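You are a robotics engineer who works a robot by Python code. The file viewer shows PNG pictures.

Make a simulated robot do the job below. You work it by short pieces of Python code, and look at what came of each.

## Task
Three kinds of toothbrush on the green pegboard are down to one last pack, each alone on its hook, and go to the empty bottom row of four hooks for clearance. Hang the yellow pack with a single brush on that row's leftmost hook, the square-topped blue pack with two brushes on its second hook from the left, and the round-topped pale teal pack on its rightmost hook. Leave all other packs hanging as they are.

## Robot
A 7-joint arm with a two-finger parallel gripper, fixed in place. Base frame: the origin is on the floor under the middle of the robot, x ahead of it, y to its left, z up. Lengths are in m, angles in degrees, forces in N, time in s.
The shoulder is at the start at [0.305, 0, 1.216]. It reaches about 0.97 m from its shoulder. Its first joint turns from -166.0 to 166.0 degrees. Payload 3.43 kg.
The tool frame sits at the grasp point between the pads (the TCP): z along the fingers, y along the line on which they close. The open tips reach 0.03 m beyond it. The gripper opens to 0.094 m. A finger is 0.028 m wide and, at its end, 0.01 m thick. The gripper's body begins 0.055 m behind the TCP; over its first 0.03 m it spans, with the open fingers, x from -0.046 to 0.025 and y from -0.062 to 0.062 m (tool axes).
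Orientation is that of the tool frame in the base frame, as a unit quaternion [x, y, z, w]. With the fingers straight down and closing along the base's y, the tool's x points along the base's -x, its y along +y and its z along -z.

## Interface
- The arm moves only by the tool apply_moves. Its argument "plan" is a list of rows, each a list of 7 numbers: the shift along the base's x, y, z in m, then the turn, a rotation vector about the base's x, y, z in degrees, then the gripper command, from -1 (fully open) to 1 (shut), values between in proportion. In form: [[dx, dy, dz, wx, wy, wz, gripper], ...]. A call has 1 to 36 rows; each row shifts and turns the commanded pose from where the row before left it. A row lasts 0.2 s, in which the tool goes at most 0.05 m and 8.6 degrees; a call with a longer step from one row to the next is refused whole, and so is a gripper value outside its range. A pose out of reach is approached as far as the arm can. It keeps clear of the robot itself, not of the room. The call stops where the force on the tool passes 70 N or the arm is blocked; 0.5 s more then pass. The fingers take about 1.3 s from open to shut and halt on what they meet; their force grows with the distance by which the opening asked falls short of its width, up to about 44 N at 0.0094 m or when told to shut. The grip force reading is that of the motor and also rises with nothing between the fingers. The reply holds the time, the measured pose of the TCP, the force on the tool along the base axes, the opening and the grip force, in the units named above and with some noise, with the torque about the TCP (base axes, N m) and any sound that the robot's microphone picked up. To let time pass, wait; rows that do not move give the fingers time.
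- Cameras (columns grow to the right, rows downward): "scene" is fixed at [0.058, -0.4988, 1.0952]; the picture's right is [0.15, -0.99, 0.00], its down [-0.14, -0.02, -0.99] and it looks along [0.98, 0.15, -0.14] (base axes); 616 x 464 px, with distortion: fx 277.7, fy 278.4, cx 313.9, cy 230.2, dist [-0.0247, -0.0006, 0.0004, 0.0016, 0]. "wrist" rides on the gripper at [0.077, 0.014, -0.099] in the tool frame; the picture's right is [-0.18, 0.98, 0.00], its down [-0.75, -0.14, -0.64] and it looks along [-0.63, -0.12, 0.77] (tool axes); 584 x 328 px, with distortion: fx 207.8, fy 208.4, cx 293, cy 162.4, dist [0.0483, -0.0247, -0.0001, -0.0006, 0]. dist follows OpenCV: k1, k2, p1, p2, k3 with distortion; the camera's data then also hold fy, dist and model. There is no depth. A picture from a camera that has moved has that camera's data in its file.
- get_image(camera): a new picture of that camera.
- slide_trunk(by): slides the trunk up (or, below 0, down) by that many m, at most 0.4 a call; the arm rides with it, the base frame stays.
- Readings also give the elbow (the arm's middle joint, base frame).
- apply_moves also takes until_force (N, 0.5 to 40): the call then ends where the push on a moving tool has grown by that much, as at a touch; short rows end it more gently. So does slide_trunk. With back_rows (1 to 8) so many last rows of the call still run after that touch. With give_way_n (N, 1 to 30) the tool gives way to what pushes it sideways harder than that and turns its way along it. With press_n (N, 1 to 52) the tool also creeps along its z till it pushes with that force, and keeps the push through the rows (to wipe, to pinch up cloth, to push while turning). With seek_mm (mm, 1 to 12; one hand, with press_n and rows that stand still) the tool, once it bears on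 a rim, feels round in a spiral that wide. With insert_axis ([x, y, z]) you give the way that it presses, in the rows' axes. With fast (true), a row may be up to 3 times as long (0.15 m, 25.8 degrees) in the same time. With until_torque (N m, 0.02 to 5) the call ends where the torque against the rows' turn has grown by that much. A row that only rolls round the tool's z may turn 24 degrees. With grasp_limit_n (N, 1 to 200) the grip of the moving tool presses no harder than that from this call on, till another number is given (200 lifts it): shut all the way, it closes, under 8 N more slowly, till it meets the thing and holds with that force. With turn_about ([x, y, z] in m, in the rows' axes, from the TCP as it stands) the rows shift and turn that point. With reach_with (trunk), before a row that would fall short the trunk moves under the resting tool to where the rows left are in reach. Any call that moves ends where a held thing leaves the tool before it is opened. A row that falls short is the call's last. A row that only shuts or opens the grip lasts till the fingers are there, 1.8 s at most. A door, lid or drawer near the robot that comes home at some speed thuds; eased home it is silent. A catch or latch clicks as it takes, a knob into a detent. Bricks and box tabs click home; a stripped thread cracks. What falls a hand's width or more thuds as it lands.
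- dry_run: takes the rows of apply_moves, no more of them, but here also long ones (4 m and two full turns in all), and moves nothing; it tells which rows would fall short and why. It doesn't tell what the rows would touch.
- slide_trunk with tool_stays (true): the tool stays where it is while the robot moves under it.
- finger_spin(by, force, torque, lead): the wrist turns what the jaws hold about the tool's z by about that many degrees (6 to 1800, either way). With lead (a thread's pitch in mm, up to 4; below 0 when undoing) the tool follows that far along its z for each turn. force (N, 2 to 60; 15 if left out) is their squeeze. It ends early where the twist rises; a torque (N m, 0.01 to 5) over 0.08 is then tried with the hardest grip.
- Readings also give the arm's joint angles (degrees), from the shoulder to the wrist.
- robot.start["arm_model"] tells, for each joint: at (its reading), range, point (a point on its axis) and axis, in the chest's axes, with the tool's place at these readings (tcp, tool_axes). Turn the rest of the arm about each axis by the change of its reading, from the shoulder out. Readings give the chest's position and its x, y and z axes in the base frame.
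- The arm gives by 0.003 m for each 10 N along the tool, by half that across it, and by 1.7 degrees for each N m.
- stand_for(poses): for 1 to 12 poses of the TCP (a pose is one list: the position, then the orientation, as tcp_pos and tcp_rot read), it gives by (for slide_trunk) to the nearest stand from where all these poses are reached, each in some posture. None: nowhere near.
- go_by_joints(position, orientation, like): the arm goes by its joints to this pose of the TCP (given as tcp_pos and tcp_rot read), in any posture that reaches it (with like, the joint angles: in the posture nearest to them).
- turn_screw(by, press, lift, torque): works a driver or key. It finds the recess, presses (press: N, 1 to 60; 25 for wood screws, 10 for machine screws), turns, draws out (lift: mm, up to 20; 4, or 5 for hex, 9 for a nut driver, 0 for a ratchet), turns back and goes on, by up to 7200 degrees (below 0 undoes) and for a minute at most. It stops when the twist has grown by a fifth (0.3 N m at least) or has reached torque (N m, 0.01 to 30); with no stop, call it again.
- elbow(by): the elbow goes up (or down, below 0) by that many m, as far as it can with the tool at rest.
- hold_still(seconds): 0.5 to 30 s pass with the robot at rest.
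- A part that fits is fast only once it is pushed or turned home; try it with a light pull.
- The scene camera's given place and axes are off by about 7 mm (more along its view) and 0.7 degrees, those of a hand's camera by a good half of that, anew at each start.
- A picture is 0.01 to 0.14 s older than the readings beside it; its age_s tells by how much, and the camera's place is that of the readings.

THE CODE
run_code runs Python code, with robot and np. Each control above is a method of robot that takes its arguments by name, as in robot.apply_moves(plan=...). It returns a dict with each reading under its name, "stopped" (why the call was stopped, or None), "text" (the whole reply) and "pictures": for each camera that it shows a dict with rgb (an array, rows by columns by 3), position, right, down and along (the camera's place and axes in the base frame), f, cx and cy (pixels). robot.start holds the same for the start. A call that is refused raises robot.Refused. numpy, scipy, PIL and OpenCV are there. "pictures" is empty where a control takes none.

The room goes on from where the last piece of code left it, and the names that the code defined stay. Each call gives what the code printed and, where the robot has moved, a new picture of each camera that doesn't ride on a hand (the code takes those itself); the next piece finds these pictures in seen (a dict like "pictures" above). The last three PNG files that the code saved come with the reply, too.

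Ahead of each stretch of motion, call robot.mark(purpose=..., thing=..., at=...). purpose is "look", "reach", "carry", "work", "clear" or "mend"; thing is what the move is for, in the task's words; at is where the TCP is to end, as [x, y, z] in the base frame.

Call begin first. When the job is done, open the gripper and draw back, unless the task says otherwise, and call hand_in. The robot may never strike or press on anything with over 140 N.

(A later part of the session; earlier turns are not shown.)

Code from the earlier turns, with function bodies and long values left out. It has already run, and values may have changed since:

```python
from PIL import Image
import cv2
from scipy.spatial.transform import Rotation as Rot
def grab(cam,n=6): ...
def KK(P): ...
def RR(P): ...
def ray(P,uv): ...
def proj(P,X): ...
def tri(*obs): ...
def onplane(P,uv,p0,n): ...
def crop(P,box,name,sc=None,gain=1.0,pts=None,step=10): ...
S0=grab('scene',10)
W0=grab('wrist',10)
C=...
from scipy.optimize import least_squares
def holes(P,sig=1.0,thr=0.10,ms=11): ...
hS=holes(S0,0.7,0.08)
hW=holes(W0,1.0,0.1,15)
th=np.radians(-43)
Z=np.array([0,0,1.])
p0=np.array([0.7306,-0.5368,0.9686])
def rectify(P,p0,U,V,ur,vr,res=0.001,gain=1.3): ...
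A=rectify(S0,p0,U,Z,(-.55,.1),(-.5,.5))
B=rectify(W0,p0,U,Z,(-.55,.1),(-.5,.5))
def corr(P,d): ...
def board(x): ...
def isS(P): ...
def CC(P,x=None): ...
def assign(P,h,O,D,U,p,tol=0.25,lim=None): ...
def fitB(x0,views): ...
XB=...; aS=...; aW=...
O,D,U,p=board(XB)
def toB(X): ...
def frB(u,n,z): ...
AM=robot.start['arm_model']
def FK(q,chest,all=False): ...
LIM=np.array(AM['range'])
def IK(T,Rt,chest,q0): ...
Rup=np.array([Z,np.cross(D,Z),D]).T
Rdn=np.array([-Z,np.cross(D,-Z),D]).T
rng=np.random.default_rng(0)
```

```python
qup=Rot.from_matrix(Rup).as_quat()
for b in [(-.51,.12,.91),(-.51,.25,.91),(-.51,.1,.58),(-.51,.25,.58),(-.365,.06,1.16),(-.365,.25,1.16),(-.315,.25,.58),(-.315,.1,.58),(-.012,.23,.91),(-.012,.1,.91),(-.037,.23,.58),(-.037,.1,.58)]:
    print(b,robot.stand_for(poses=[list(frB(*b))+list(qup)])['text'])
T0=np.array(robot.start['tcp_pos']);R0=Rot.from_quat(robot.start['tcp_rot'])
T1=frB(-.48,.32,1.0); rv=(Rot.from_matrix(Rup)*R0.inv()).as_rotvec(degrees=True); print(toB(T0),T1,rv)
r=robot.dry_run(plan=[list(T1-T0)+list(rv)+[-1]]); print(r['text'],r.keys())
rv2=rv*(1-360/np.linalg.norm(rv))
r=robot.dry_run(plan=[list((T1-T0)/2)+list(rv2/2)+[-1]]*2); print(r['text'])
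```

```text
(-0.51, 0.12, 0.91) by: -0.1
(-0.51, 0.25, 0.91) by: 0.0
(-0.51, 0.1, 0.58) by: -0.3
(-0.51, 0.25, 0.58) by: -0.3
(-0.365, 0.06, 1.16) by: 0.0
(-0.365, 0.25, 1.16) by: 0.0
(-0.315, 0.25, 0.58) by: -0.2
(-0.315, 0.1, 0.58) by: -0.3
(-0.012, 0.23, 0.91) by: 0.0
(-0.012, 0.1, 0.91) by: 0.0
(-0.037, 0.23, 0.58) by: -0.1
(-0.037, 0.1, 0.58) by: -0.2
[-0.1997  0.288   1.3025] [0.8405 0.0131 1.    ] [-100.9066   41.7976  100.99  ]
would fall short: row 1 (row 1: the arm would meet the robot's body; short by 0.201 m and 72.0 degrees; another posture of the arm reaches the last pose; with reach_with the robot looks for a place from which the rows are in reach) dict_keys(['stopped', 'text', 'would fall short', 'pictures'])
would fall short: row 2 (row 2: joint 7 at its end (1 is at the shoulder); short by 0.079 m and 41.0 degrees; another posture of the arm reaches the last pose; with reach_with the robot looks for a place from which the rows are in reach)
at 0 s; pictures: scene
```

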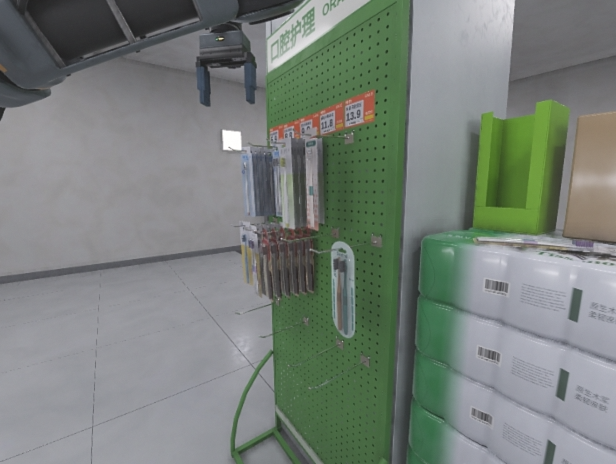

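```python
q0=np.array(robot.start['joint angles']); ch0=np.array(robot.start['chest position'])
def clearance(X):
    u,n,z=toB(X)
    def boxd(lo,hi):
        p=np.array([u,n,z]); return np.linalg.norm(np.maximum(0,np.maximum(np.array(lo)-p,p-np.array(hi))))
    return min(boxd([-.56,-.1,.6],[.04,.185,1.0]),boxd([-.56,-.1,.6],[-.07,.185,1.24]),boxd([-.58,-.5,0],[.07,.03,2.5]))
def evalpath(qa,qb,ch,N=21):
    Ta=FK(qa,ch)[0];Tb=FK(qb,ch)[0];dev=0;cl=9;zmin=9;L=0;Tp=Ta
    for s in np.linspace(0,1,N):
        T,R,pts=FK(qa+(qb-qa)*s,ch,True)
        t=np.clip((T-Ta)@(Tb-Ta)/((Tb-Ta)@(Tb-Ta)),0,1); dev=max(dev,np.linalg.norm(T-Ta-t*(Tb-Ta)))
        zmin=min(zmin,T[2]);L+=np.linalg.norm(T-Tp);Tp=T
        for X,r in ((T,.07),(T+R@[.077,0,-.099],.04),(pts[5],.08),(pts[4],.08),(pts[3],.09)): cl=min(cl,clearance(X)-r)
    return round(dev,3),round(min(Ta[2],Tb[2])-zmin,3),round(cl,3),round(L,3)
out=[]
for b in [(-.45,.32,1.18),(-.5,.3,1.05),(-.5,.3,1.2)]:
    T=frB(*b)
    for k in range(40):
        q,e=IK(T,Rup,ch0,rng.uniform(LIM[:,0],LIM[:,1]))
        if e<.05:
            el=FK(q,ch0,True)[2][3]
            out.append((evalpath(q0,q,ch0),b,q.round(0),el.round(2)))
out.sort(key=lambda t:t[0][0])
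for o in out[:45]: print(*o)
```

```text
(np.float64(0.047), np.float64(0.001), np.float64(0.013), np.float64(0.415)) (-0.5, 0.3, 1.05) [   7.  115. -147.  115.   48. -110.  -22.] [ 0.68 -0.02  1.36]
(np.float64(0.061), np.float64(0.01), np.float64(0.001), np.float64(0.348)) (-0.5, 0.3, 1.2) [  24.  124. -121.  120.   44. -115.  -44.] [ 0.63 -0.11  1.42]
(np.float64(0.061), np.float64(0.01), np.float64(0.001), np.float64(0.348)) (-0.5, 0.3, 1.2) [  24.  124. -121.  120.   44. -115.  -44.] [ 0.63 -0.11  1.42]
(np.float64(0.128), np.float64(0.054), np.float64(-0.073), np.float64(0.529)) (-0.5, 0.3, 1.05) [ 106.  -35. -109.  115.   93.   41.   39.] [0.41 0.22 0.89]
(np.float64(0.129), np.float64(0.0), np.float64(-0.045), np.float64(0.462)) (-0.5, 0.3, 1.2) [   5.   37.  -32.  120.  -60.  -95. -148.] [ 0.58 -0.    0.92]
(np.float64(0.132), np.float64(0.0), np.float64(-0.07), np.float64(0.438)) (-0.45, 0.32, 1.18) [  21.   36.  -50.  130.  -58. -103. -146.] [ 0.56 -0.06  0.91]
(np.float64(0.141), np.float64(0.049), np.float64(-0.074), np.float64(0.525)) (-0.5, 0.3, 1.05) [107. -84. -69. 115. 105. -16.  -0.] [0.46 0.37 1.16]
(np.float64(0.146), np.float64(0.117), np.float64(-0.053), np.float64(0.503)) (-0.45, 0.32, 1.18) [ 103.  -57. -105.  130.  106.   31.    2.] [0.42 0.33 1.01]
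(np.float64(0.146), np.float64(0.118), np.float64(-0.053), np.float64(0.503)) (-0.45, 0.32, 1.18) [ 104.  -57. -105.  130.  106.   31.    2.] [0.42 0.33 1.01]
(np.float64(0.146), np.float64(0.117), np.float64(-0.053), np.float64(0.503)) (-0.45, 0.32, 1.18) [ 103.  -58. -105.  130.  106.   30.    2.] [0.42 0.33 1.01]
(np.float64(0.151), np.float64(0.124), np.float64(-0.053), np.float64(0.511)) (-0.45, 0.32, 1.18) [ 107.  -49. -113.  130.  106.   41.    7.] [0.43 0.29 0.96]
(np.float64(0.165), np.float64(0.0), np.float64(-0.07), np.float64(0.552)) (-0.5, 0.3, 1.05) [  27.   28.  -60.  115.  -62.  -93. -126.] [ 0.51 -0.06  0.87]
(np.float64(0.165), np.float64(0.0), np.float64(-0.07), np.float64(0.552)) (-0.5, 0.3, 1.05) [  29.   30.  -63.  115.  -61.  -95. -125.] [ 0.51 -0.07  0.87]
(np.float64(0.166), np.float64(0.0), np.float64(-0.07), np.float64(0.555)) (-0.5, 0.3, 1.05) [  16.   22.  -45.  115.  -66.  -86. -129.] [ 0.48 -0.02  0.85]
(np.float64(0.17), np.float64(0.0), np.float64(-0.07), np.float64(0.56)) (-0.5, 0.3, 1.05) [  11.   21.  -39.  115.  -68.  -83. -130.] [ 0.48 -0.01  0.85]
(np.float64(0.179), np.float64(0.0), np.float64(-0.07), np.float64(0.571)) (-0.5, 0.3, 1.05) [   3.   19.  -29.  115.  -69.  -80. -132.] [0.47 0.01 0.85]
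(np.float64(0.218), np.float64(0.19), np.float64(-0.066), np.float64(0.645)) (-0.5, 0.3, 1.2) [ 112.  -55. -116.  120.   99.   38.   12.] [0.46 0.3  1.  ]
(np.float64(0.224), np.float64(0.195), np.float64(-0.066), np.float64(0.679)) (-0.5, 0.3, 1.2) [104. -84. -92. 120.  86.   5.   8.] [0.44 0.38 1.17]
(np.float64(0.224), np.float64(0.195), np.float64(-0.066), np.float64(0.679)) (-0.5, 0.3, 1.2) [104. -84. -92. 120.  86.   5.   8.] [0.44 0.38 1.17]
(np.float64(0.227), np.float64(0.147), np.float64(-0.007), np.float64(1.233)) (-0.5, 0.3, 1.2) [  24.  124. -121.  120. -136.  115.  136.] [ 0.63 -0.11  1.42]
(np.float64(0.227), np.float64(0.147), np.float64(-0.007), np.float64(1.233)) (-0.5, 0.3, 1.2) [  24.  124. -121.  120. -136.  115.  136.] [ 0.63 -0.11  1.42]
(np.float64(0.258), np.float64(0.133), np.float64(-0.035), np.float64(1.327)) (-0.5, 0.3, 1.05) [   7.  115. -147.  115. -132.  110.  158.] [ 0.68 -0.02  1.36]
(np.float64(0.267), np.float64(0.126), np.float64(-0.028), np.float64(1.307)) (-0.5, 0.3, 1.05) [  12.  112. -140.  115. -137.  115.  153.] [ 0.69 -0.06  1.34]
(np.float64(0.276), np.float64(0.0), np.float64(0.01), np.float64(0.747)) (-0.45, 0.32, 1.18) [ 30.  46. -64. 130. 129. 113.  41.] [ 0.58 -0.12  0.95]
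(np.float64(0.279), np.float64(0.262), np.float64(-0.054), np.float64(0.845)) (-0.45, 0.32, 1.18) [100. -84. -87. 130. -14.  -6. 110.] [0.42 0.39 1.17]
(np.float64(0.288), np.float64(0.0), np.float64(0.005), np.float64(0.792)) (-0.5, 0.3, 1.2) [ 19.  46. -51. 120. 127. 106.  40.] [ 0.6  -0.07  0.95]
(np.float64(0.292), np.float64(0.0), np.float64(0.011), np.float64(0.703)) (-0.45, 0.32, 1.18) [ -54.   32.   40.  130.  -71.  -63. -165.] [0.47 0.18 0.89]
(np.float64(0.298), np.float64(-0.0), np.float64(-0.05), np.float64(0.772)) (-0.5, 0.3, 1.05) [ -53.   21.   39.  115.  -78.  -60. -138.] [0.43 0.12 0.85]
(np.float64(0.302), np.float64(0.204), np.float64(-0.074), np.float64(0.867)) (-0.5, 0.3, 1.05) [104. -74. -76. 115. -36.   6. 146.] [0.43 0.36 1.1 ]
(np.float64(0.308), np.float64(0.0), np.float64(0.009), np.float64(0.815)) (-0.45, 0.32, 1.18) [ 14.  32. -41. 130. 119.  97.  31.] [ 0.54 -0.03  0.89]
(np.float64(0.326), np.float64(-0.0), np.float64(0.011), np.float64(0.778)) (-0.45, 0.32, 1.18) [ -62.   36.   50.  130.  -73.  -56. -167.] [0.45 0.21 0.91]
(np.float64(0.326), np.float64(0.0), np.float64(0.006), np.float64(0.794)) (-0.5, 0.3, 1.2) [ -58.   43.   48.  120.  -77.  -53. -164.] [0.49 0.24 0.94]
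(np.float64(0.328), np.float64(0.295), np.float64(-0.07), np.float64(0.901)) (-0.45, 0.32, 1.18) [100. -77. -92. 130. -56. -10. 155.] [0.41 0.38 1.13]
(np.float64(0.344), np.float64(0.0), np.float64(0.005), np.float64(0.839)) (-0.5, 0.3, 1.2) [ -61.   46.   52.  120.  -78.  -49. -165.] [0.48 0.25 0.95]
(np.float64(0.347), np.float64(0.257), np.float64(-0.001), np.float64(1.46)) (-0.5, 0.3, 1.2) [-164.  -43.  133.  120.  125.  103.   38.] [ 0.6  -0.05  0.94]
(np.float64(0.348), np.float64(0.0), np.float64(-0.053), np.float64(0.895)) (-0.5, 0.3, 1.05) [ -69.   29.   62.  115.  -83.  -49. -140.] [0.41 0.19 0.87]
(np.float64(0.349), np.float64(0.0), np.float64(-0.053), np.float64(0.898)) (-0.5, 0.3, 1.05) [ -70.   29.   62.  115.  -83.  -48. -140.] [0.41 0.19 0.87]
(np.float64(0.351), np.float64(-0.0), np.float64(-0.0), np.float64(0.92)) (-0.5, 0.3, 1.05) [-11.  17. -11. 115. 108.  75.  47.] [0.46 0.04 0.84]
(np.float64(0.355), np.float64(-0.0), np.float64(0.012), np.float64(0.934)) (-0.5, 0.3, 1.2) [-11.  33. -12. 120. 115.  85.  27.] [0.55 0.05 0.9 ]
(np.float64(0.372), np.float64(0.229), np.float64(-0.073), np.float64(0.965)) (-0.5, 0.3, 1.05) [ 102.  -46.  -97.  115.  -93.  -28. -141.] [0.4  0.28 0.94]
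(np.float64(0.374), np.float64(0.0), np.float64(0.012), np.float64(0.971)) (-0.45, 0.32, 1.18) [-20.  26.  -1. 130. 113.  80.  22.] [0.5  0.07 0.87]
(np.float64(0.374), np.float64(0.0), np.float64(0.003), np.float64(0.993)) (-0.5, 0.3, 1.05) [-26.  17.   7. 115. 106.  70.  45.] [0.45 0.06 0.84]
(np.float64(0.382), np.float64(0.244), np.float64(-0.073), np.float64(0.991)) (-0.5, 0.3, 1.05) [ 105.  -37. -106.  115.  -88.  -39. -141.] [0.41 0.23 0.9 ]
(np.float64(0.384), np.float64(0.245), np.float64(-0.073), np.float64(0.994)) (-0.5, 0.3, 1.05) [ 105.  -36. -107.  115.  -87.  -40. -141.] [0.41 0.23 0.9 ]
(np.float64(0.394), np.float64(0.345), np.float64(-0.07), np.float64(1.011)) (-0.45, 0.32, 1.18) [ 109.  -46. -116.  130.  -74.  -44. -172.] [0.44 0.27 0.95]
at 0 s; pictures: none, as the robot has not moved
```

```python
def IKe(T,Rt,chest,q0,j,val):
    def f(q):
        a,b=FK(q,chest); return np.r_[(a-T)*100,Rot.from_matrix(b@Rt.T).as_rotvec()*30,(q[j]-val)*.1]
    s=least_squares(f,np.clip(q0,LIM[:,0]+1,LIM[:,1]-1),bounds=(LIM[:,0],LIM[:,1]),max_nfev=60)
    return s.x,np.linalg.norm(s.fun)
qs=np.array([105,-50,-105,120,100,35,20.])
for b in [(-.45,.4,1.1),(-.45,.45,1.1),(-.5,.4,1.05),(-.5,.45,1.05),(-.45,.45,1.05),(-.45,.45,1.0),(-.4,.42,1.1),(-.4,.42,1.05),(-.5,.5,1.0)]:
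    for v in (-40,-60,-75):
        q,e=IKe(frB(*b),Rup,ch0,qs,1,v)
        if e<.1: print(b,q.round(0),FK(q,ch0,True)[2][3].round(2),np.array(evalpath(q0,q,ch0)))
print()
for b,zs in [((-.51,.12,.91),(1.21,1.1,1.0)),((-.51,.1,.58),(.89,.95)),((-.365,.06,1.16),(.89,1.0,1.21)),((-.365,.24,1.16),(.89,1.0,1.21)),((-.34,.24,.89),(.89,)),((-.315,.24,.58),(.89,1.0)),((-.012,.23,.91),(.89,1.0,1.1,1.21,1.3)),((-.012,.1,.91),(1.1,1.21)),((-.037,.23,.58),(.89,1.0,1.1)),((-.037,.1,.58),(.89,1.0,1.1))]:
    for zc in zs:
        ch=np.r_[ch0[:2],zc]; L=[]
        for v in (110,130,150,162):
            q,e=IKe(frB(*b),Rup,ch,qs,0,v)
            if e<.1: L.append(str(q.round(0)))
        print(b,zc,*L)
```

```text
(-0.45, 0.4, 1.1) [ 85. -40. -99. 132.  89.  43.  31.] [0.32 0.27 0.91] [ 0.101  0.015 -0.044  0.478]
(-0.45, 0.4, 1.1) [ 84. -60. -86. 132.  78.  21.  35.] [0.31 0.35 1.01] [ 0.112  0.035 -0.047  0.501]
(-0.45, 0.4, 1.1) [ 86. -75. -78. 132.  32.   6.  76.] [0.32 0.39 1.1 ] [ 0.17   0.1   -0.05   0.618]
(-0.45, 0.45, 1.1) [ 76. -40. -98. 133.  81.  47.  37.] [0.28 0.26 0.91] [ 0.124  0.01  -0.038  0.536]
(-0.45, 0.45, 1.1) [ 75. -60. -86. 133.  65.  26.  47.] [0.25 0.35 1.01] [ 0.138  0.037 -0.043  0.565]
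(-0.45, 0.45, 1.1) [ 78. -75. -78. 133.  26.  13.  83.] [0.26 0.39 1.1 ] [ 0.188  0.091 -0.045  0.648]
(-0.5, 0.4, 1.05) [ 86. -40. -97. 120.  79.  42.  47.] [0.32 0.26 0.91] [ 0.129  0.016 -0.06   0.542]
(-0.5, 0.4, 1.05) [ 85. -60. -83. 120.  54.  22.  64.] [0.32 0.35 1.01] [ 0.158  0.054 -0.064  0.595]
(-0.5, 0.4, 1.05) [ 89. -75. -74. 120.  -3.  14. 115.] [0.33 0.39 1.1 ] [ 0.246  0.136 -0.07   0.751]
(-0.5, 0.45, 1.05) [ 77. -40. -96. 122.  73.  47.  51.] [0.29 0.26 0.91] [ 0.15   0.006 -0.055  0.583]
(-0.5, 0.45, 1.05) [ 78. -60. -82. 121.  48.  28.  69.] [0.27 0.35 1.01] [ 0.176  0.046 -0.06   0.63 ]
(-0.5, 0.45, 1.05) [ 81. -75. -73. 121.   5.  20. 108.] [0.28 0.39 1.1 ] [ 0.242  0.114 -0.063  0.74 ]
(-0.45, 0.45, 1.05) [ 70. -40. -88. 130.  77.  44.  47.] [0.25 0.26 0.91] [ 0.127  0.    -0.037  0.535]
(-0.45, 0.45, 1.05) [ 73. -60. -77. 130.  55.  23.  64.] [0.24 0.34 1.01] [ 0.141  0.    -0.046  0.562]
(-0.45, 0.45, 1.05) [ 78. -75. -70. 130.   3.  14. 112.] [0.26 0.38 1.1 ] [ 0.213  0.079 -0.051  0.668]
(-0.45, 0.45, 1.0) [ 66. -40. -79. 126.  72.  42.  59.] [0.24 0.25 0.9 ] [ 0.15   0.    -0.044  0.563]
(-0.45, 0.45, 1.0) [ 73. -60. -70. 126.  43.  22.  82.] [0.24 0.34 1.  ] [ 0.165  0.004 -0.05   0.594]
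(-0.45, 0.45, 1.0) [ 80. -75. -62. 126. -15.  17. 135.] [0.27 0.38 1.09] [ 0.246  0.079 -0.07   0.723]
(-0.4, 0.42, 1.1) [ 75. -40. -90. 140.  93.  42.  27.] [0.28 0.26 0.91] [ 0.099  0.    -0.024  0.49 ]
(-0.4, 0.42, 1.1) [ 77. -60. -81. 140.  88.  20.  27.] [0.27 0.35 1.01] [ 0.086  0.    -0.033  0.492]
(-0.4, 0.42, 1.1) [ 81. -75. -75. 140.  64.   3.  47.] [0.28 0.39 1.1 ] [ 0.114  0.038 -0.037  0.531]
(-0.4, 0.42, 1.05) [ 69. -40. -80. 137.  88.  38.  39.] [0.25 0.25 0.9 ] [ 0.125  0.    -0.026  0.49 ]
(-0.4, 0.42, 1.05) [ 75. -60. -73. 137.  76.  16.  46.] [0.25 0.34 1.  ] [ 0.1    0.    -0.034  0.48 ]
(-0.4, 0.42, 1.05) [ 81. -75. -66. 137. -34.   5. 152.] [0.28 0.39 1.1 ] [ 0.228  0.088 -0.07   0.655]
(-0.5, 0.5, 1.0) [ 66. -40. -88. 118.  64.  51.  64.] [0.24 0.25 0.91] [ 0.187  0.    -0.055  0.655]
(-0.5, 0.5, 1.0) [ 70. -60. -76. 118.  37.  34.  86.] [0.22 0.34 1.01] [ 0.214  0.032 -0.062  0.702]
(-0.5, 0.5, 1.0) [ 76. -75. -66. 118.  -0.  28. 118.] [0.25 0.38 1.1 ] [ 0.272  0.093 -0.07   0.798]

(-0.51, 0.12, 0.91) 1.21 [ 150.  -28. -141.   81.   89.   37.   69.]
(-0.51, 0.12, 0.91) 1.1 [130. -64. -90.  92.  41.   3.  75.] [ 150.  -33. -142.   92.  105.   41.   46.]
(-0.51, 0.12, 0.91) 1.0 [130. -76. -90.  97. 150.   3. -47.] [ 150.  -41. -142.   97.  112.   44.   29.]
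(-0.51, 0.1, 0.58) 0.89 [ 150.  -31. -136.   76.   83.   33.   73.]
(-0.51, 0.1, 0.58) 0.95 [ 150.  -32. -132.   67.   66.   32.   92.]
(-0.365, 0.06, 1.16) 0.89 [ 163.  -84. -142.   95.  128.   57.  -21.]
(-0.365, 0.06, 1.16) 1.0 [ 150.  -83. -121.  104.  135.   41.  -37.] [ 162.  -69. -140.  104.  135.   55.  -18.]
(-0.365, 0.06, 1.16) 1.21
(-0.365, 0.24, 1.16) 0.89
(-0.365, 0.24, 1.16) 1.0 [ 130.  -77. -128.  129.  124.   50.  -36.]
(-0.365, 0.24, 1.16) 1.21 [ 130.  -34. -124.  134.  130.   53.   -0.]
(-0.34, 0.24, 0.89) 0.89 [ 130.  -46. -120.  138.  136.   53.  -18.] [ 150.  -32. -146.  138.  133.   68.   -2.]
(-0.315, 0.24, 0.58) 0.89
(-0.315, 0.24, 0.58) 1.0 [130. -65. -42. 103.  84. -47.  39.] [150. -78. -27. 103.  69. -71.  32.] [162. -83. -17. 103.  61. -84.  26.]
(-0.012, 0.23, 0.91) 0.89
(-0.012, 0.23, 0.91) 1.0
(-0.012, 0.23, 0.91) 1.1 [ 150.   43. -114.  141.  161.   43.   54.]
(-0.012, 0.23, 0.91) 1.21
(-0.012, 0.23, 0.91) 1.3 [110. -24. -31. 115.  72. -37.  98.] [130. -31. -41. 115.  70. -49.  92.] [150. -42. -45. 115.  65. -65.  83.] [162. -50. -44. 115.  60. -77.  77.]
(-0.012, 0.1, 0.91) 1.1 [ 110.   87. -120.  122.  149.   64.  115.]
(-0.012, 0.1, 0.91) 1.21 [ 110.   74. -125.  111.  135.   61.  118.] [ 130.   36. -103.  111.  143.   29.   70.]
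(-0.037, 0.23, 0.58) 0.89
(-0.037, 0.23, 0.58) 1.0 [110. -26. -32. 111.  78. -35.  88.] [130. -33. -40. 111.  74. -48.  83.] [150. -44. -42. 111.  67. -66.  76.] [162. -52. -41. 111.  61. -78.  70.]
(-0.037, 0.23, 0.58) 1.1 [110. -22. -31.  92. 102. -36.  62.] [130. -28. -39.  92.  91. -47.  64.] [150. -37. -41.  92.  78. -62.  62.] [162. -43. -39.  92.  70. -73.  59.]
(-0.037, 0.1, 0.58) 0.89 [ 110.   68. -123.  111.  134.   60.  113.] [ 130.   30. -102.  111.  143.   28.   64.]
(-0.037, 0.1, 0.58) 1.0 [110.  -2. -55.  95.  70. -11. 108.] [130.  -5. -72.  95.  72. -14. 103.] [ 162.    4. -113.   95.   55.   -5.  128.]
(-0.037, 0.1, 0.58) 1.1 [110.   3. -60.  75. 160. -14.  22.] [ 162.   -6. -101.   75.  126.  -20.   46.]
at 0 s; pictures: none, as the robot has not moved
```

```python
qe,e=IKe(frB(-.42,.42,1.12),Rup,ch0,qs,1,-45)
def show(qa,qb,ch):
    for s in np.linspace(0,1,11):
        T,R,pts=FK(qa+(qb-qa)*s,ch,True); print(round(s,1),toB(T),toB(pts[5]),pts[3].round(2))
show(q0,qe,ch0)
out=[]
for u in (-.3,-.38,-.46):
  for n in (.4,.48,.55):
    for z in (1.05,1.15,1.25):
      for v in (-25,-45):
        q,e=IKe(frB(u,n,z),Rup,ch0,qs,1,v)
        if e<.1: out.append((np.array(evalpath(q0,q,ch0)),(u,n,z),q.round(0)))
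out.sort(key=lambda t:-t[0][2])
for o in out[:14]: print(*o)
```

```text
0.0 [-0.1978  0.2896  1.3038] [-0.1977  0.2902  1.5088] [ 0.39 -0.38  1.34]
0.1 [-0.2464  0.2756  1.2168] [-0.1779  0.245   1.4076] [ 0.4  -0.39  1.23]
0.2 [-0.305   0.2831  1.152 ] [-0.1762  0.2283  1.3018] [ 0.4  -0.38  1.13]
0.3 [-0.3648  0.3039  1.1138] [-0.1913  0.2391  1.2018] [ 0.4  -0.35  1.03]
0.4 [-0.4173  0.3293  1.1012] [-0.2205  0.2742  1.1169] [ 0.39 -0.28  0.94]
0.5 [-0.4557  0.3522  1.1082] [-0.2594  0.3278  1.0542] [ 0.38 -0.2   0.87]
0.6 [-0.4757  0.3682  1.1253] [-0.3028  0.3929  1.018 ] [ 0.36 -0.1   0.83]
0.7 [-0.4773  0.3774  1.1416] [-0.3451  0.4621  1.0097] [0.34 0.   0.81]
0.8 [-0.4639  0.384   1.1479] [-0.3814  0.5277  1.0272] [0.33 0.11 0.83]
0.9 [-0.4423  0.3955  1.14  ] [-0.4073  0.5836  1.0662] [0.31 0.21 0.87]
1.0 [-0.42  0.42  1.12] [-0.4199  0.625   1.12  ] [0.29 0.29 0.93]
[0.238 0.    0.01  0.693] (-0.38, 0.55, 1.05) [ 35. -25. -79. 140.  74.  72.  48.]
[ 0.203 -0.     0.002  0.605] (-0.38, 0.48, 1.05) [ 46. -25. -77. 141.  84.  62.  43.]
[ 0.215 -0.    -0.005  0.664] (-0.38, 0.55, 1.05) [ 43. -45. -75. 140.  64.  51.  57.]
[ 0.193  0.045 -0.01   0.712] (-0.38, 0.55, 1.15) [ 56. -45. -98. 146.  66.  51.  35.]
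[ 0.199  0.052 -0.012  0.7  ] (-0.38, 0.55, 1.15) [  66.  -25. -117.  146.   74.   73.   26.]
[ 0.169  0.    -0.013  0.568] (-0.38, 0.48, 1.05) [ 55. -45. -74. 141.  76.  39.  48.]
[ 0.135  0.04  -0.015  0.615] (-0.38, 0.48, 1.15) [ 69. -45. -97. 147.  83.  44.  23.]
[ 0.151  0.    -0.016  0.499] (-0.38, 0.4, 1.05) [ 65. -25. -80. 139.  98.  52.  36.]
[ 0.146  0.045 -0.016  0.6  ] (-0.38, 0.48, 1.15) [  78.  -25. -115.  147.   88.   67.   21.]
[ 0.271  0.21  -0.023  0.848] (-0.38, 0.55, 1.25) [  78.  -45. -131.  147.   70.   59.   11.]
[ 0.115  0.    -0.026  0.461] (-0.38, 0.4, 1.05) [ 73. -45. -76. 139.  96.  30.  32.]
[ 0.084  0.035 -0.026  0.496] (-0.38, 0.4, 1.15) [ 85. -45. -98. 145. 104.  40.   8.]
[ 0.1    0.05  -0.027  0.484] (-0.38, 0.4, 1.15) [  97.  -25. -118.  145.  103.   63.   15.]
[ 0.198  0.    -0.03   0.661] (-0.46, 0.55, 1.05) [  60.  -25. -102.  127.   73.   72.   49.]
at 0 s; pictures: none, as the robot has not moved
```

```python
qe,e=IKe(frB(-.45,.40,1.14),Rup,ch0,qs,1,-45); print(qe)
def cl_list(qa,qb,N=9):
    c=[];Ts=[]
    for s in np.linspace(0,1,N):
        T,R,pts=FK(qa+(qb-qa)*s,ch0,True);Ts.append(T)
        c.append(min(clearance(X)-r for X,r in ((T,.07),(T+R@[.077,0,-.099],.04),(pts[5],.08),(pts[4],.08))))
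    return np.array(c),np.array(Ts)
qm0=q0+.45*(qe-q0)
def f(q):
    c1,T1=cl_list(q0,q);c2,T2=cl_list(q,qe);Ts=np.vstack([T1,T2[1:]])
    return np.r_[np.minimum(0,np.r_[c1[1:],c2]-.06)*100,np.diff(Ts,axis=0).ravel()*30,(q-qm0)*.02]
qm=least_squares(f,qm0,bounds=(LIM[:,0]+3,LIM[:,1]-3)).x
print(qm,evalpath(q0,qm,ch0),evalpath(qm,qe,ch0));show(q0,qm,ch0);show(qm,qe,ch0)
Tm,Rm=FK(qm,ch0)
print(robot.stand_for(poses=[list(Tm)+list(Rot.from_matrix(Rm).as_quat()),list(frB(-.45,.40,1.14))+list(qup)])['text'])
```

```text
[  88.8749  -45.     -103.9543  133.3185   90.7612   41.467    22.8189]
[ 87.1818 110.9499 -65.7151 132.7515 113.9679 -62.1793  31.2176] (np.float64(0.015), np.float64(0.0), np.float64(0.052), np.float64(0.179)) (np.float64(0.05), np.float64(0.0), np.float64(0.06), np.float64(0.191))
0.0 [-0.1978  0.2896  1.3038] [-0.1977  0.2902  1.5088] [ 0.39 -0.38  1.34]
0.1 [-0.2141  0.2947  1.2959] [-0.2034  0.3009  1.5005] [ 0.39 -0.37  1.34]
0.2 [-0.2299  0.3006  1.2882] [-0.2086  0.3116  1.4918] [ 0.39 -0.37  1.35]
0.3 [-0.2452  0.3073  1.2807] [-0.2132  0.3221  1.4826] [ 0.38 -0.37  1.35]
0.4 [-0.2599  0.3148  1.2733] [-0.2171  0.3326  1.4731] [ 0.38 -0.37  1.35]
0.5 [-0.2739  0.3233  1.2662] [-0.2204  0.343   1.4631] [ 0.38 -0.37  1.36]
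0.6 [-0.2872  0.3327  1.2592] [-0.2231  0.3534  1.4528] [ 0.37 -0.37  1.36]
0.7 [-0.2997  0.3431  1.2525] [-0.2251  0.3637  1.4423] [ 0.37 -0.37  1.36]
0.8 [-0.3113  0.3545  1.246 ] [-0.2265  0.3739  1.4316] [ 0.37 -0.37  1.37]
0.9 [-0.322   0.3669  1.2399] [-0.2271  0.3842  1.4207] [ 0.36 -0.37  1.37]
1.0 [-0.3317  0.3802  1.234 ] [-0.2271  0.3944  1.4098] [ 0.36 -0.37  1.38]
0.0 [-0.3317  0.3802  1.234 ] [-0.2271  0.3944  1.4098] [ 0.36 -0.37  1.38]
0.1 [-0.3538  0.3703  1.2145] [-0.1992  0.3523  1.348 ] [ 0.36 -0.4   1.27]
0.2 [-0.3748  0.3632  1.202 ] [-0.1864  0.329   1.2751] [ 0.36 -0.4   1.16]
0.3 [-0.3926  0.3571  1.1943] [-0.1901  0.3258  1.1997] [ 0.36 -0.36  1.05]
0.4 [-0.4061  0.3515  1.1888] [-0.2098  0.342   1.1304] [ 0.36 -0.3   0.95]
0.5 [-0.4155  0.347   1.1828] [-0.2434  0.3748  1.075 ] [ 0.35 -0.22  0.88]
0.6 [-0.422   0.3453  1.1747] [-0.2868  0.4198  1.0399] [ 0.35 -0.12  0.83]
0.7 [-0.4273  0.3483  1.1642] [-0.3349  0.4714  1.0289] [ 0.34 -0.01  0.81]
0.8 [-0.4332  0.3579  1.1529] [-0.3819  0.5234  1.0434] [0.34 0.1  0.83]
0.9 [-0.4407  0.3751  1.1436] [-0.422   0.5697  1.0819] [0.34 0.2  0.87]
1.0 [-0.45  0.4   1.14] [-0.45   0.605  1.14 ] [0.34 0.29 0.94]
by: 0.0
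at 0 s; pictures: scene
```

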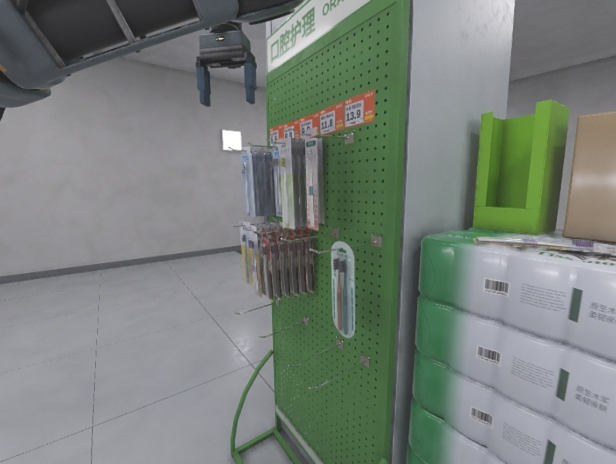

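```python
def st(r):
    global LAST; LAST=r
    R=Rot.from_quat(r['tcp_rot']).as_matrix()
    print('stop',r['stopped'],'t',r['clock'],'B',toB(r['tcp_pos']),'rot(tool)',Rot.from_matrix(Rup.T@R).as_rotvec(degrees=True).round(2),'F',r['ft_force'],'T',r['ft_torque'],'gap',r['finger_gap'],r['finger_force'],'q',r['joint angles'],'el',r['elbow'],'ch',r['chest position'][2])
    for l in r['text'].split('\n'):
        if not l.startswith(('clock','tcp_','ft_','finger_','joint','elbow','trunk','chest')): print('  >',l)
def wgrab(n=8):
    P=grab('wrist',n); P['tcp']=np.array(LAST['tcp_pos']); P['R']=Rot.from_quat(LAST['tcp_rot']).as_matrix(); return P
robot.mark(purpose='reach',thing='yellow pack with a single brush',at=list(frB(-.45,.40,1.14)))
r=robot.go_by_joints(position=list(Tm),orientation=list(Rot.from_matrix(Rm).as_quat()),like=list(qm)); st(r)
W1=wgrab()
if r['stopped'] is None and abs(np.array(r['joint angles'])-qm).max()<8:
    r=robot.go_by_joints(position=list(frB(-.45,.40,1.14)),orientation=list(qup),like=list(qe)); st(r)
    W2=wgrab(); crop(W2,(0,0,584,328),'b.png',sc=3,gain=1.2,step=20)
crop(W1,(0,0,584,328),'a.png',sc=2,gain=1.2,step=20)
```

```text
Traceback (most recent call last):
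  File "code13", line 11, in <module>
    r=robot.go_by_joints(position=list(Tm),orientation=list(Rot.from_matrix(Rm).as_quat()),like=list(qm)); st(r)
Refused: it found no way there; nothing moved
at 0 s; pictures: scene
```

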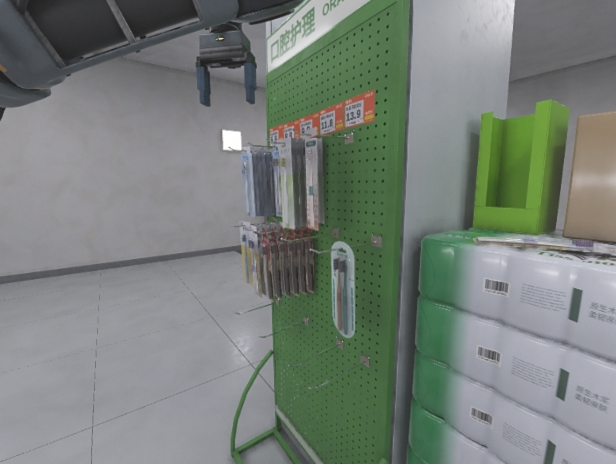

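```python
LAST=robot.start
CMD=[np.array(LAST['tcp_pos']),Rot.from_quat(LAST['tcp_rot'])]
def rows(wps,g,step=.04,ang=7.5):
    T,R=CMD; out=[]
    for w in wps:
        T1=np.array(w[0],float); R1=R if w[1] is None else (w[1] if isinstance(w[1],Rot) else Rot.from_matrix(w[1]))
        sp=w[2] if len(w)>2 else step
        rv=(R1*R.inv()).as_rotvec(degrees=True); n=int(max(1,np.ceil(np.linalg.norm(T1-T)/sp-1e-6),np.ceil(np.linalg.norm(rv)/ang)))
        out+=[[float(v) for v in np.r_[(T1-T)/n,rv/n,g]]]*n; T,R=T1,R1
    return out,T,R
def go(wps,g,step=.04,**kw):
    pl,T,R=rows(wps,g,step); r=robot.apply_moves(plan=pl,**kw)
    if r['stopped'] is None and np.linalg.norm(T-r['tcp_pos'])<.006: CMD[:]=[T,R]
    else: CMD[:]=[np.array(r['tcp_pos']),Rot.from_quat(r['tcp_rot'])]
    st(r); return r
def dry(wps): 
    pl,_,_=rows(wps,-1,.3,45); print(len(pl),robot.dry_run(plan=pl)['text'])
dry([(Tm,Rm)])
dry([(Tm,Rm),(frB(-.45,.40,1.14),Rup)])
dry([(Tm,Rm)]+[FK(qm+(qe-qm)*s,ch0) for s in np.linspace(.1,1,10)])
```

```text
1 every row is in reach
5 would fall short: row 4, 5 (row 4: the arm would meet the robot's body; short by 0.023 m and 22.0 degrees; another posture of the arm reaches the last pose; with reach_with the robot looks for a place from which the rows are in reach)
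11 would fall short: row 10 (row 10: the arm would meet the robot's body; short by 0.003 m and 3.0 degrees; another posture of the arm reaches the last pose; with reach_with the robot looks for a place from which the rows are in reach)
at 0 s; pictures: scene
```

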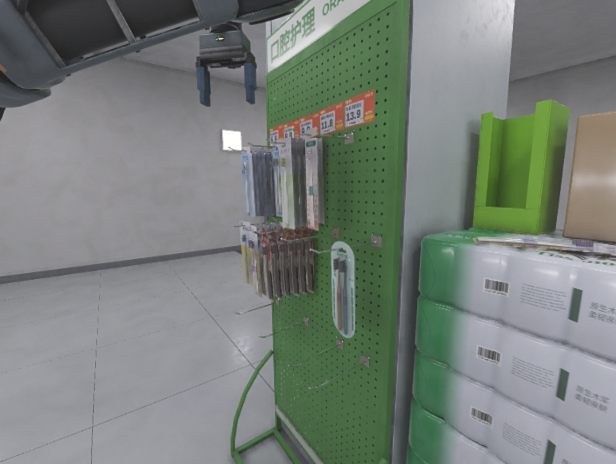

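```python
robot.mark(purpose='reach',thing='yellow pack with a single brush',at=list(frB(-.45,.40,1.14)))
r=go([(Tm,Rm)],-1)
W1=wgrab(); crop(W1,(0,0,584,328),'a.png',sc=3,gain=1.2,step=20)
qn=np.array(r['joint angles']); chn=np.array(r['chest position']); print(evalpath(qn,qe,chn)); show(qn,qe,chn)
```

```text
stop None t 2.3 B [-0.3315  0.3813  1.2343] rot(tool) [-70.52 -81.02 109.67] F [0.4, 0.8, -0.2] T [-0.02, -0.01, -0.01] gap 0.094 0.0 q [78.6, 95.3, -56.6, 133.1, 105.8, -81.2, 38.7] el [0.4179, -0.3821, 1.2726] ch 1.2149
a.png box (0, 0, 584, 328) scale 3
(np.float64(0.035), np.float64(0.0), np.float64(0.067), np.float64(0.195))
0.0 [-0.3294  0.3828  1.2372] [-0.2249  0.3979  1.413 ] [ 0.42 -0.38  1.28]
0.1 [-0.3585  0.3818  1.2054] [-0.2089  0.3556  1.3431] [ 0.41 -0.39  1.17]
0.2 [-0.3864  0.3836  1.1873] [-0.2038  0.3344  1.2665] [ 0.4  -0.37  1.08]
0.3 [-0.4097  0.3842  1.1797] [-0.2112  0.3342  1.1907] [ 0.39 -0.32  0.99]
0.4 [-0.4265  0.3815  1.1782] [-0.231   0.3532  1.1234] [ 0.38 -0.26  0.91]
0.5 [-0.4364  0.3759  1.178 ] [-0.2619  0.3877  1.0712] [ 0.36 -0.17  0.85]
0.6 [-0.4407  0.3697  1.1753] [-0.301   0.4326  1.0391] [ 0.35 -0.08  0.82]
0.7 [-0.4415  0.3662  1.1683] [-0.3443  0.4825  1.0303] [0.34 0.02 0.81]
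0.8 [-0.4419  0.3687  1.1578] [-0.3869  0.5313  1.0457] [0.34 0.12 0.83]
0.9 [-0.4443  0.3797  1.1469] [-0.4238  0.5736  1.0837] [0.34 0.21 0.87]
1.0 [-0.4501  0.4001  1.1404] [-0.45    0.6051  1.1404] [0.34 0.29 0.94]
at 2 s; pictures: scene, a.png
```

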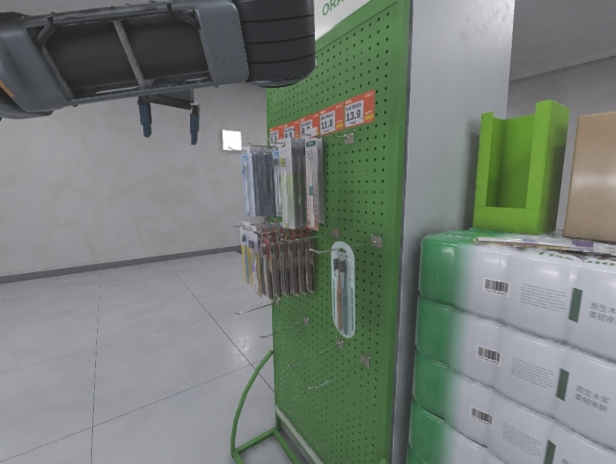

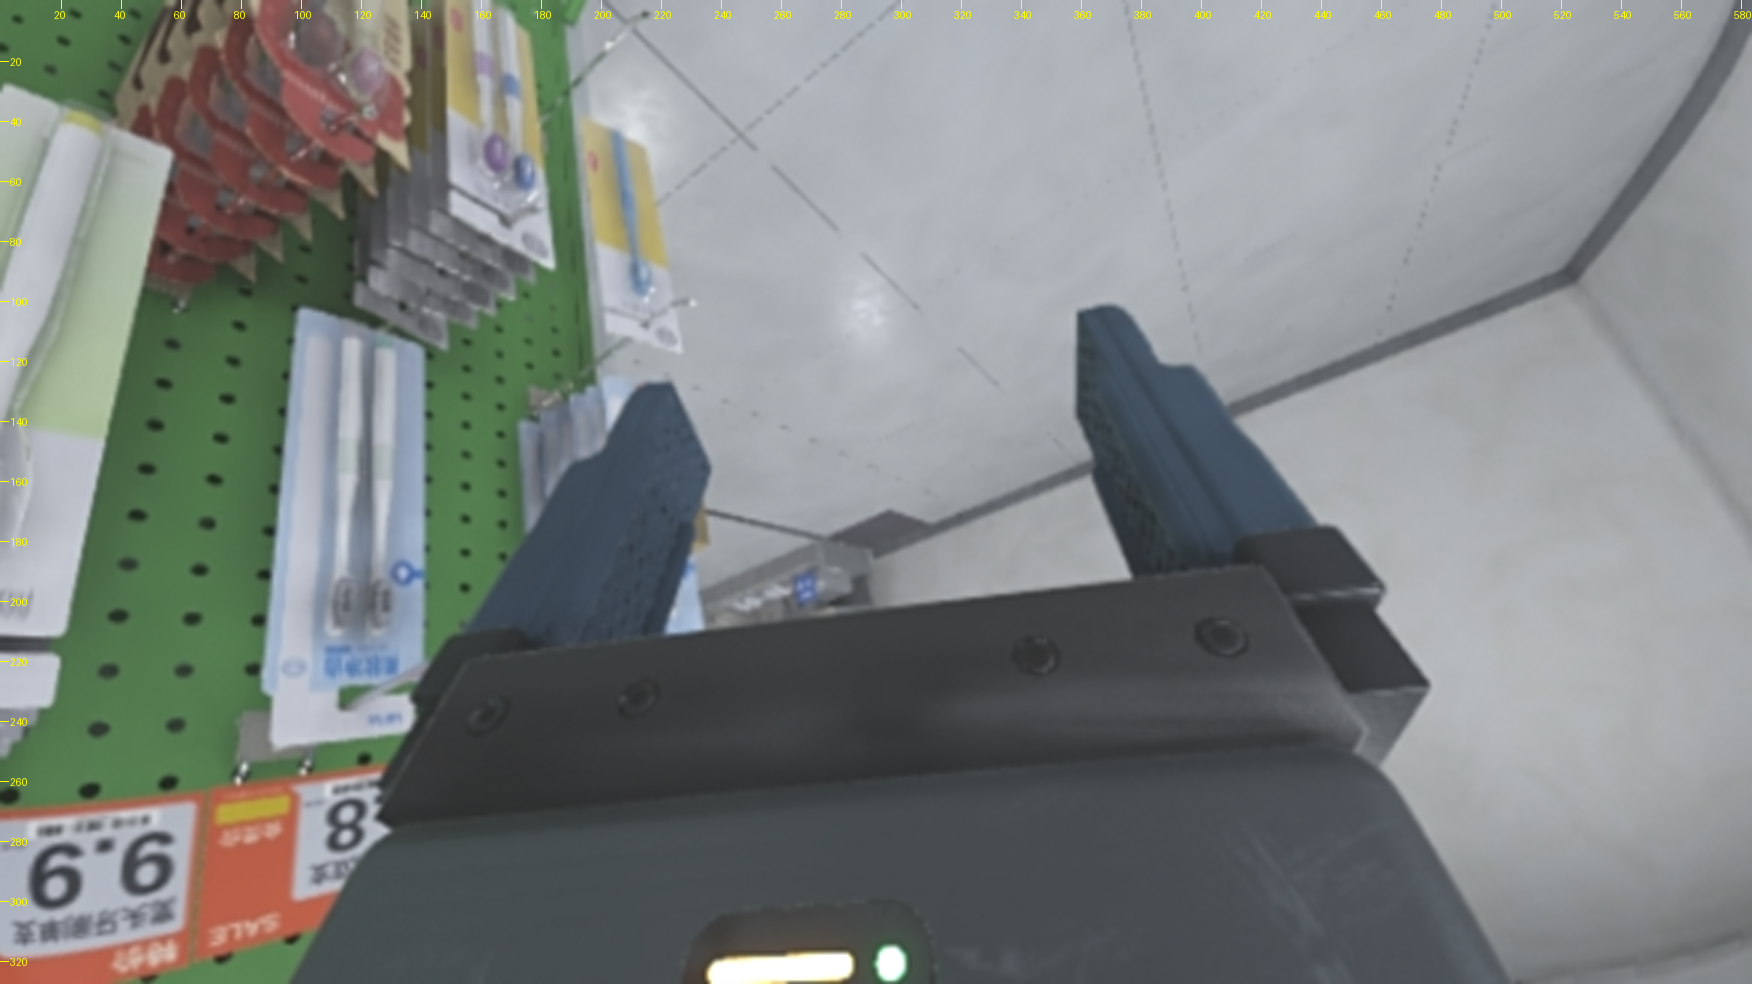

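```python
r=robot.go_by_joints(position=[float(v) for v in frB(-.45,.40,1.14)],orientation=[float(v) for v in qup],like=[float(v) for v in qe]); st(r)
CMD[:]=[frB(-.45,.40,1.14),Rot.from_matrix(Rup)]
W2=wgrab(); crop(W2,(0,0,584,328),'b.png',sc=3,gain=1.2,step=20)
```

```text
Traceback (most recent call last):
  File "code16", line 2, in <module>
    r=robot.go_by_joints(position=[float(v) for v in frB(-.45,.40,1.14)],orientation=[float(v) for v in qup],like=[float(v) for v in qe]); st(r)
Refused: it found no way there; nothing moved
at 2 s; pictures: scene
```

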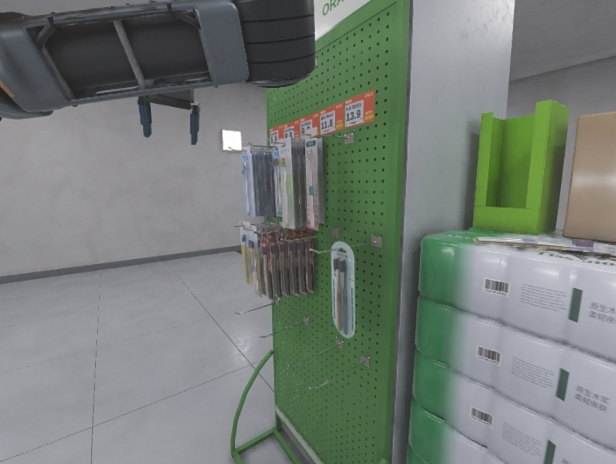

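```python
def JAC(q,ch):
    T,R=FK(q,ch);J=np.zeros((6,7))
    for i in range(7):
        d=q.copy();d[i]+=.01;T2,R2=FK(d,ch);J[:3,i]=(T2-T)/.01;J[3:,i]=Rot.from_matrix(R2@R.T).as_rotvec()/.01
    return T,R,J
def simrows(q,wps,ch,N=10,verbose=True):
    q=np.array(q,float)
    for T1,R1 in wps:
        Ta,Ra=FK(q,ch);rv=Rot.from_matrix(R1@Ra.T).as_rotvec()
        for s in np.r_[np.linspace(0,1,N+1)[1:],1]:
            T,R,J=JAC(q,ch);e=np.r_[Ta+(T1-Ta)*s-T,Rot.from_matrix(Rot.from_rotvec(rv*s).as_matrix()@Ra@R.T).as_rotvec()]
            q=q+np.linalg.pinv(J)@e
        if verbose: print(q.round(1),FK(q,ch,True)[2][3].round(2))
    return q
simrows(q0,[(Tm,Rm)],ch0);print(qn)
simrows(qn,[FK(qn+(qe-qn)*s,ch0) for s in np.linspace(.1,1,10)]+[(frB(-.51,.25,.91),Rup),(frB(-.51,.12,.91),Rup)],ch0)
print()
simrows(qn,[(frB(-.45,.40,1.14),Rup)],ch0,30)
dry([FK(qn+(qe-qn)*s,ch0) for s in np.linspace(.1,1,10)]+[(frB(-.51,.25,.91),Rup),(frB(-.51,.12,.91),Rup)])
```

```text
[ 74.   88.8 -52.9 132.7 102.6 -89.1  40.3] [ 0.45 -0.38  1.23]
[ 78.6  95.3 -56.6 133.1 105.8 -81.2  38.7]
[ 78.9  79.9 -60.3 133.1 103.6 -70.6  37.6] [ 0.42 -0.39  1.16]
[ 79.3  64.5 -63.8 133.1 101.4 -59.9  36.3] [ 0.41 -0.36  1.06]
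[ 79.7  49.2 -67.1 133.2  99.1 -49.1  35.1] [ 0.4  -0.3   0.96]
[ 80.   33.9 -70.2 133.2  96.7 -38.1  33.9] [ 0.38 -0.23  0.89]
[ 79.8  18.9 -72.9 133.2  94.3 -26.9  32.7] [ 0.37 -0.13  0.84]
[ 77.7   5.4 -74.7 133.2  92.2 -13.9  31.8] [ 0.35 -0.04  0.82]
[ 86.8  -7.5 -88.1 133.3  48.8  -0.6  72.5] [0.34 0.05 0.82]
[ 86.8 -32.6 -85.5 133.3  45.1  -0.5  69.3] [0.33 0.22 0.87]
[ 86.9 -56.4 -83.7 133.3  42.    1.5  66.2] [0.33 0.33 0.99]
[ 86.7 -79.1 -82.6 133.3  39.8   5.   63. ] [0.32 0.4  1.13]
[108.1 -44.7 -86.3  95.8  49.8  20.1  85.3] [0.43 0.26 0.93]
[ 133.1  -44.8 -100.8   80.    47.6   16.4   88.5] [0.53 0.18 0.94]

[  10.9  122.8 -130.2  133.3   59.7 -125.2  -20.1] [ 0.66 -0.04  1.41]
12 every row is in reach
at 2 s; pictures: scene
```

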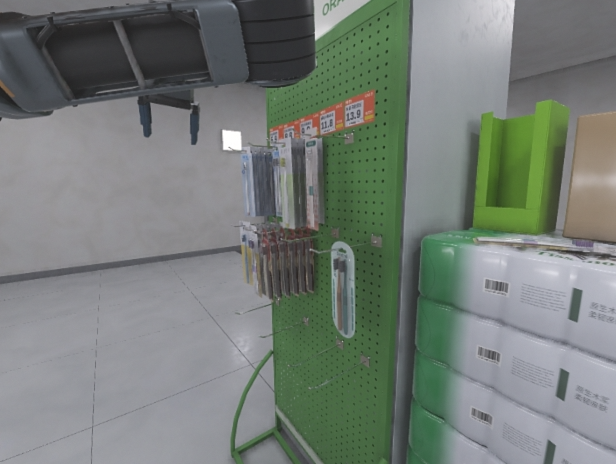

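```python
wps=[FK(qn+(qe-qn)*s,ch0) for s in np.linspace(0,1,11)[1:-1]]+[(frB(-.45,.40,1.14),Rup)]
pl,_,_=rows(wps,-1); print(len(pl)); t=robot.dry_run(plan=pl)['text']; print(t)
if 'every row' in t:
    r=go(wps,-1)
    W2=wgrab(); crop(W2,(0,0,584,328),'b.png',sc=3,gain=1.2,step=20)
```

```text
30
every row is in reach
stop None t 9.6 B [-0.4495  0.4026  1.1397] rot(tool) [ 0.24 -0.06 -0.29] F [0.4, -0.4, 0.5] T [0.01, -0.02, 0.0] gap 0.094 0.1 q [12.2, 26.8, -51.8, 133.9, 108.2, 103.5, 32.3] el [0.511, -0.0158, 0.8693] ch 1.2138
b.png box (0, 0, 584, 328) scale 3
at 10 s; pictures: scene, b.png
```

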